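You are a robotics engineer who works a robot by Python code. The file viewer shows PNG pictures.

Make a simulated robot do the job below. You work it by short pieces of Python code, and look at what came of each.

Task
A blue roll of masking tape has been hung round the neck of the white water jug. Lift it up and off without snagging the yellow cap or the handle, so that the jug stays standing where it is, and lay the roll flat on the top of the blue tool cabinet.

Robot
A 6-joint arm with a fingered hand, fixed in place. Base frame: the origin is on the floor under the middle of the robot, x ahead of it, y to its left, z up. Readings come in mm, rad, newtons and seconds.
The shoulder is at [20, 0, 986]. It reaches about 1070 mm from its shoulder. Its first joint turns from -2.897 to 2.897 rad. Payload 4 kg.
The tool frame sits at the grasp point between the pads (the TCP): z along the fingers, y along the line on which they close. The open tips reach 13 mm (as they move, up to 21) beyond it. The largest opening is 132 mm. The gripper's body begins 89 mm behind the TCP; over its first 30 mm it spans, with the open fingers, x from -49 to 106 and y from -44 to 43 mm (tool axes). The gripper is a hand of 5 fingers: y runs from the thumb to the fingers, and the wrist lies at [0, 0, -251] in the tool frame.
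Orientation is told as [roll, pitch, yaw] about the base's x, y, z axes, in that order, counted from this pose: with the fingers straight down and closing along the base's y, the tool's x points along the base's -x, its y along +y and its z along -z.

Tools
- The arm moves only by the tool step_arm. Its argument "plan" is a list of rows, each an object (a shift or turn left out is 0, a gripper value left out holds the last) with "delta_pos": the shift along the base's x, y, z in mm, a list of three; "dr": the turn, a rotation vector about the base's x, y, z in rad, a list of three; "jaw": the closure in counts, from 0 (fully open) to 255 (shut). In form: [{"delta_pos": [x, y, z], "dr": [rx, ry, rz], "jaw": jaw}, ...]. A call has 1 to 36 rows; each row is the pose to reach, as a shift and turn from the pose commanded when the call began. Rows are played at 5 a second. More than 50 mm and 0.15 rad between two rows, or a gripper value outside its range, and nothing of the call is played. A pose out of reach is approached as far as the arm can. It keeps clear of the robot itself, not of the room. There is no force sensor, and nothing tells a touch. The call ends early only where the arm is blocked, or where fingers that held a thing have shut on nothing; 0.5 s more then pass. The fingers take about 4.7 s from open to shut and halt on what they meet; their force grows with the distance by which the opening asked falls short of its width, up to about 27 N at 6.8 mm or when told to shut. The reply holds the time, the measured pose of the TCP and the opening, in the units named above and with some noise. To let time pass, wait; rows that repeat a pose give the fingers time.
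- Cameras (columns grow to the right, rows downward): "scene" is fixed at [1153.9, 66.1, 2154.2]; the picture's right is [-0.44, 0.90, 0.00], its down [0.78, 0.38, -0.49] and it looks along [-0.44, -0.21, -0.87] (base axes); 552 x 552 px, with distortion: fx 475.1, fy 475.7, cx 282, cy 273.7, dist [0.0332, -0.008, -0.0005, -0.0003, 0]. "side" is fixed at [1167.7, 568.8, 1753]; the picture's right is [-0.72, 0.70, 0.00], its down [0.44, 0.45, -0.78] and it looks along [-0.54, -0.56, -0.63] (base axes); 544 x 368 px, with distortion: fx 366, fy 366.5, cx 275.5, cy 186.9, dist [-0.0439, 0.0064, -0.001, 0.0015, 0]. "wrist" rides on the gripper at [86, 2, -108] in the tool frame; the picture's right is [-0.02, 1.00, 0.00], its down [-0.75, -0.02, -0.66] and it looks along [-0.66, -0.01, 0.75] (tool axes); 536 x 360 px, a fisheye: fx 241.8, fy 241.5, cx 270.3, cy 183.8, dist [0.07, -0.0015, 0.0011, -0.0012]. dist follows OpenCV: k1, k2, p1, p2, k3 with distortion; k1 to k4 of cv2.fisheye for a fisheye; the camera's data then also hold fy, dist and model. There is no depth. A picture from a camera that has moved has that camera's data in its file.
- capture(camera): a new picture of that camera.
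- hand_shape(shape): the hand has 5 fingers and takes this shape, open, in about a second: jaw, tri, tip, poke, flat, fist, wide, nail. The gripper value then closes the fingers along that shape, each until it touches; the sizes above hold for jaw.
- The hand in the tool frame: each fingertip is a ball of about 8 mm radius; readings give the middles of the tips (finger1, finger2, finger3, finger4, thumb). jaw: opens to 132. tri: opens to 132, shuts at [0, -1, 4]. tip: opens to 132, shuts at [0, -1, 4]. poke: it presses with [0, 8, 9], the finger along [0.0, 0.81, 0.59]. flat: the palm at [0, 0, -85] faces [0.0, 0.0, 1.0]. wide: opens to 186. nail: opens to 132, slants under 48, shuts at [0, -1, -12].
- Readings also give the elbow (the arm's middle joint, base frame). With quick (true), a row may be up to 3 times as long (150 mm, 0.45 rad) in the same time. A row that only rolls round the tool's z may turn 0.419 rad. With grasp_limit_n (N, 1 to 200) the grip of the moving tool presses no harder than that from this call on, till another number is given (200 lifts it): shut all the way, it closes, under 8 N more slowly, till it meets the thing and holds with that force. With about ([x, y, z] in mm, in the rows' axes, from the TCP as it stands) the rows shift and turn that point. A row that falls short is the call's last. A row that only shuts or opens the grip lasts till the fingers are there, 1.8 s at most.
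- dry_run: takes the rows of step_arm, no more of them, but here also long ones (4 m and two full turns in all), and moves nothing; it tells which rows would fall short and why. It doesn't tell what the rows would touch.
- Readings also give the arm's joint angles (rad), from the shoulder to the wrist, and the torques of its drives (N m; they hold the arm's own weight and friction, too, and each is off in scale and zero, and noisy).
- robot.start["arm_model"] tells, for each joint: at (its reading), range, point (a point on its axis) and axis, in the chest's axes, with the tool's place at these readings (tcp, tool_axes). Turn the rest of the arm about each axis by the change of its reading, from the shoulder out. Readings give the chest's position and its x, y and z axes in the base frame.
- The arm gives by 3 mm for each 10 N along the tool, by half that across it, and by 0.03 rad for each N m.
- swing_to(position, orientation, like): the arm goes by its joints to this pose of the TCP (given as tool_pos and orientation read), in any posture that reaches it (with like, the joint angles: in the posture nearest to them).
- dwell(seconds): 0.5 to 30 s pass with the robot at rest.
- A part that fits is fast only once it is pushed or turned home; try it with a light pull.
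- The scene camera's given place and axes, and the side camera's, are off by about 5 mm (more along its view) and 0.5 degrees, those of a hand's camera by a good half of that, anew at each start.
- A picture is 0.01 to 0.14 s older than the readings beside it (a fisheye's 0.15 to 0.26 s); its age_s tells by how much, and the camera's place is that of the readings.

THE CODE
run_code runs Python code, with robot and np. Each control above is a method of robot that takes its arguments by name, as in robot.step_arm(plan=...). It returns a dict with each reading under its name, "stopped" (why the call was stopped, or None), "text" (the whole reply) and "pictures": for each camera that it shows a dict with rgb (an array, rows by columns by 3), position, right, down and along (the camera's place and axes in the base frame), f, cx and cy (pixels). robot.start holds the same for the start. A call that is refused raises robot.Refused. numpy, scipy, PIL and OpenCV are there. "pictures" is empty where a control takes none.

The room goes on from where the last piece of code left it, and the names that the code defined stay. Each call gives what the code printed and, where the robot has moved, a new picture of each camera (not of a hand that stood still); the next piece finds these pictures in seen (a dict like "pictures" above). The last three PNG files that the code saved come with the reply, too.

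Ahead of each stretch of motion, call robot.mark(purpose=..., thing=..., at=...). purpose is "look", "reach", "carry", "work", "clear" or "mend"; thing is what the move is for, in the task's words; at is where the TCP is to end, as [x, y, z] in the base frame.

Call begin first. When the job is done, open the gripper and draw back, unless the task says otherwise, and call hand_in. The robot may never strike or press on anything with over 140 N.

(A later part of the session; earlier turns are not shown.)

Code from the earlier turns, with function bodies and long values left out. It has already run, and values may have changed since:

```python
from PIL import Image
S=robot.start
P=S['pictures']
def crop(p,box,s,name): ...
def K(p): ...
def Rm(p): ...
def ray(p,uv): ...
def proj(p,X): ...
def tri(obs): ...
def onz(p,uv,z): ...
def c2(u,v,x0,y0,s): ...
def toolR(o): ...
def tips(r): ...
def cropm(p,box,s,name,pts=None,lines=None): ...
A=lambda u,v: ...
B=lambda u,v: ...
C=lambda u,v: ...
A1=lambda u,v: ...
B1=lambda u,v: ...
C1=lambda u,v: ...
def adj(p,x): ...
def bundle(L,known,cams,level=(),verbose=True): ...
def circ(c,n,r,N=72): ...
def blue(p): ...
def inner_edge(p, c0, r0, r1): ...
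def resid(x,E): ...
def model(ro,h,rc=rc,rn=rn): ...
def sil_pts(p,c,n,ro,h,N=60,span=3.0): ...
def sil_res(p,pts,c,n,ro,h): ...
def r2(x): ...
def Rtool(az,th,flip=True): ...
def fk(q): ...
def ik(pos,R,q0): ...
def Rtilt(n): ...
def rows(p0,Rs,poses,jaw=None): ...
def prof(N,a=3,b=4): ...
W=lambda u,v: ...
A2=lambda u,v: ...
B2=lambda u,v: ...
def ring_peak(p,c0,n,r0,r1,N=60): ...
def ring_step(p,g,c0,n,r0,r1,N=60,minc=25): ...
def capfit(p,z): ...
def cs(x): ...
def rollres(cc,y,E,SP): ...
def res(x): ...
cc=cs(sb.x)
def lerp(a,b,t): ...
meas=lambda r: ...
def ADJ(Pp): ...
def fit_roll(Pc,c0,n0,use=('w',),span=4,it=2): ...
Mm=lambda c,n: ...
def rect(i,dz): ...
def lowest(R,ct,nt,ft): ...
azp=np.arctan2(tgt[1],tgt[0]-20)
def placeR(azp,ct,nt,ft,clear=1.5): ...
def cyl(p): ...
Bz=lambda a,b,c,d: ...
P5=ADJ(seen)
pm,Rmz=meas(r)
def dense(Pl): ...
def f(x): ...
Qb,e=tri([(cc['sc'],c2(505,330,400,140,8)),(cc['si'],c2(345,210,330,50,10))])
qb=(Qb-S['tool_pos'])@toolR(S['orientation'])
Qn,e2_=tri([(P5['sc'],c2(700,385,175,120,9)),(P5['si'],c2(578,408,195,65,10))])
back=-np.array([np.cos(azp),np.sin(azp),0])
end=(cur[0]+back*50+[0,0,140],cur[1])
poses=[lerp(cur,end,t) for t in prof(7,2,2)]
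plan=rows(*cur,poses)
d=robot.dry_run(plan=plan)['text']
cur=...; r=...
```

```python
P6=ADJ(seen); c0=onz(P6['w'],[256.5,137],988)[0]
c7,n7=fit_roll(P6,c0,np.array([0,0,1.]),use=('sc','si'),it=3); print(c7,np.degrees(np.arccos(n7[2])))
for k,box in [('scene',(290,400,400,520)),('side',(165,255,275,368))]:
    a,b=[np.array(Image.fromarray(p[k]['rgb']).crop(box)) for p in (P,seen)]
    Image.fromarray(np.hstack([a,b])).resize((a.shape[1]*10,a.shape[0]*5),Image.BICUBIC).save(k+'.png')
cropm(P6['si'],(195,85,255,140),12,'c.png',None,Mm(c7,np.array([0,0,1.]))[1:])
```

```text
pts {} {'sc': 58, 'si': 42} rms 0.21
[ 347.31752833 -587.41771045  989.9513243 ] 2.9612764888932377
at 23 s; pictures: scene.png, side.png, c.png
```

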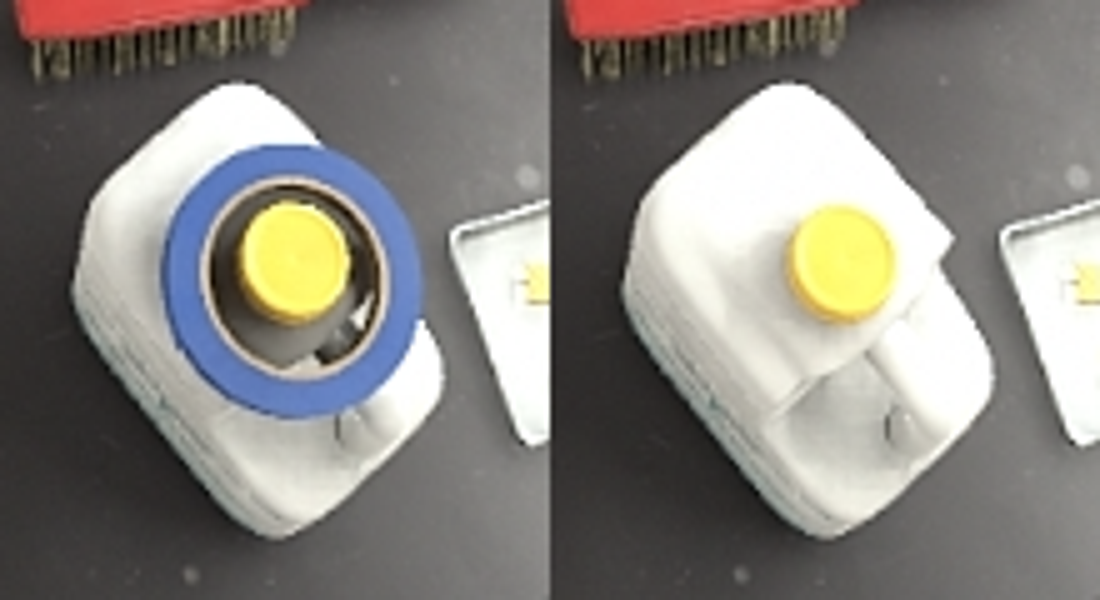

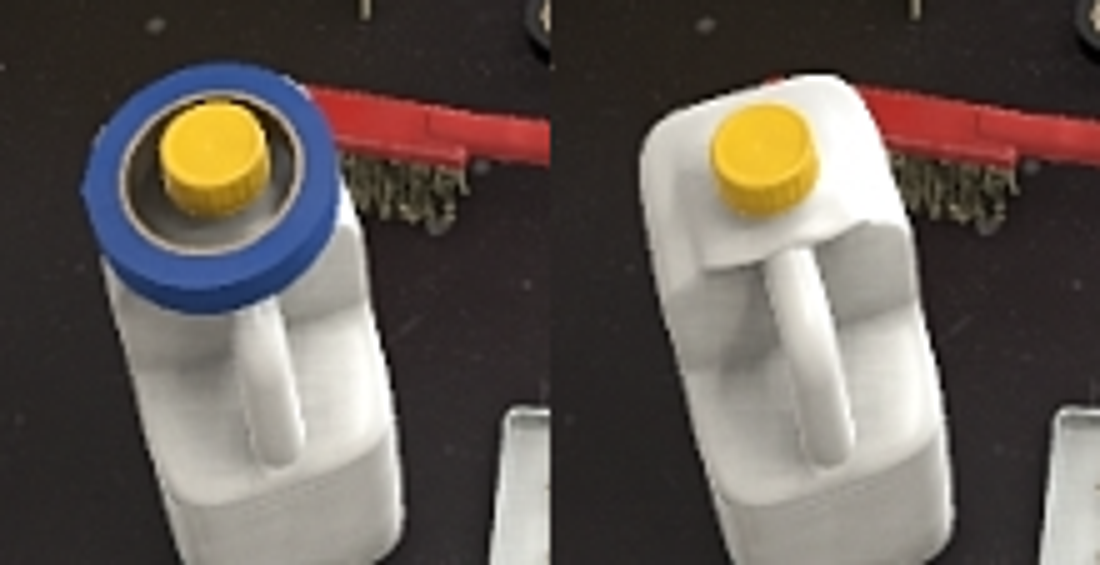

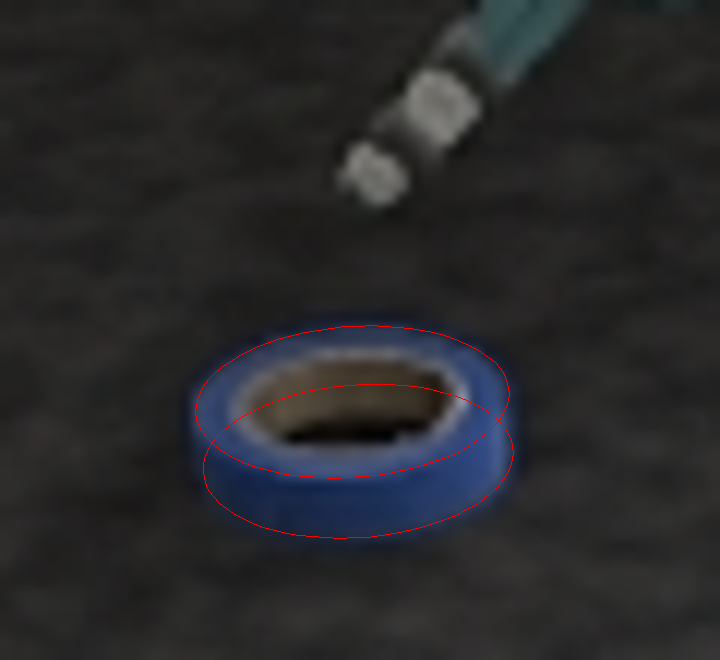

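Request:
hand_in()

```text
Handed in.
```

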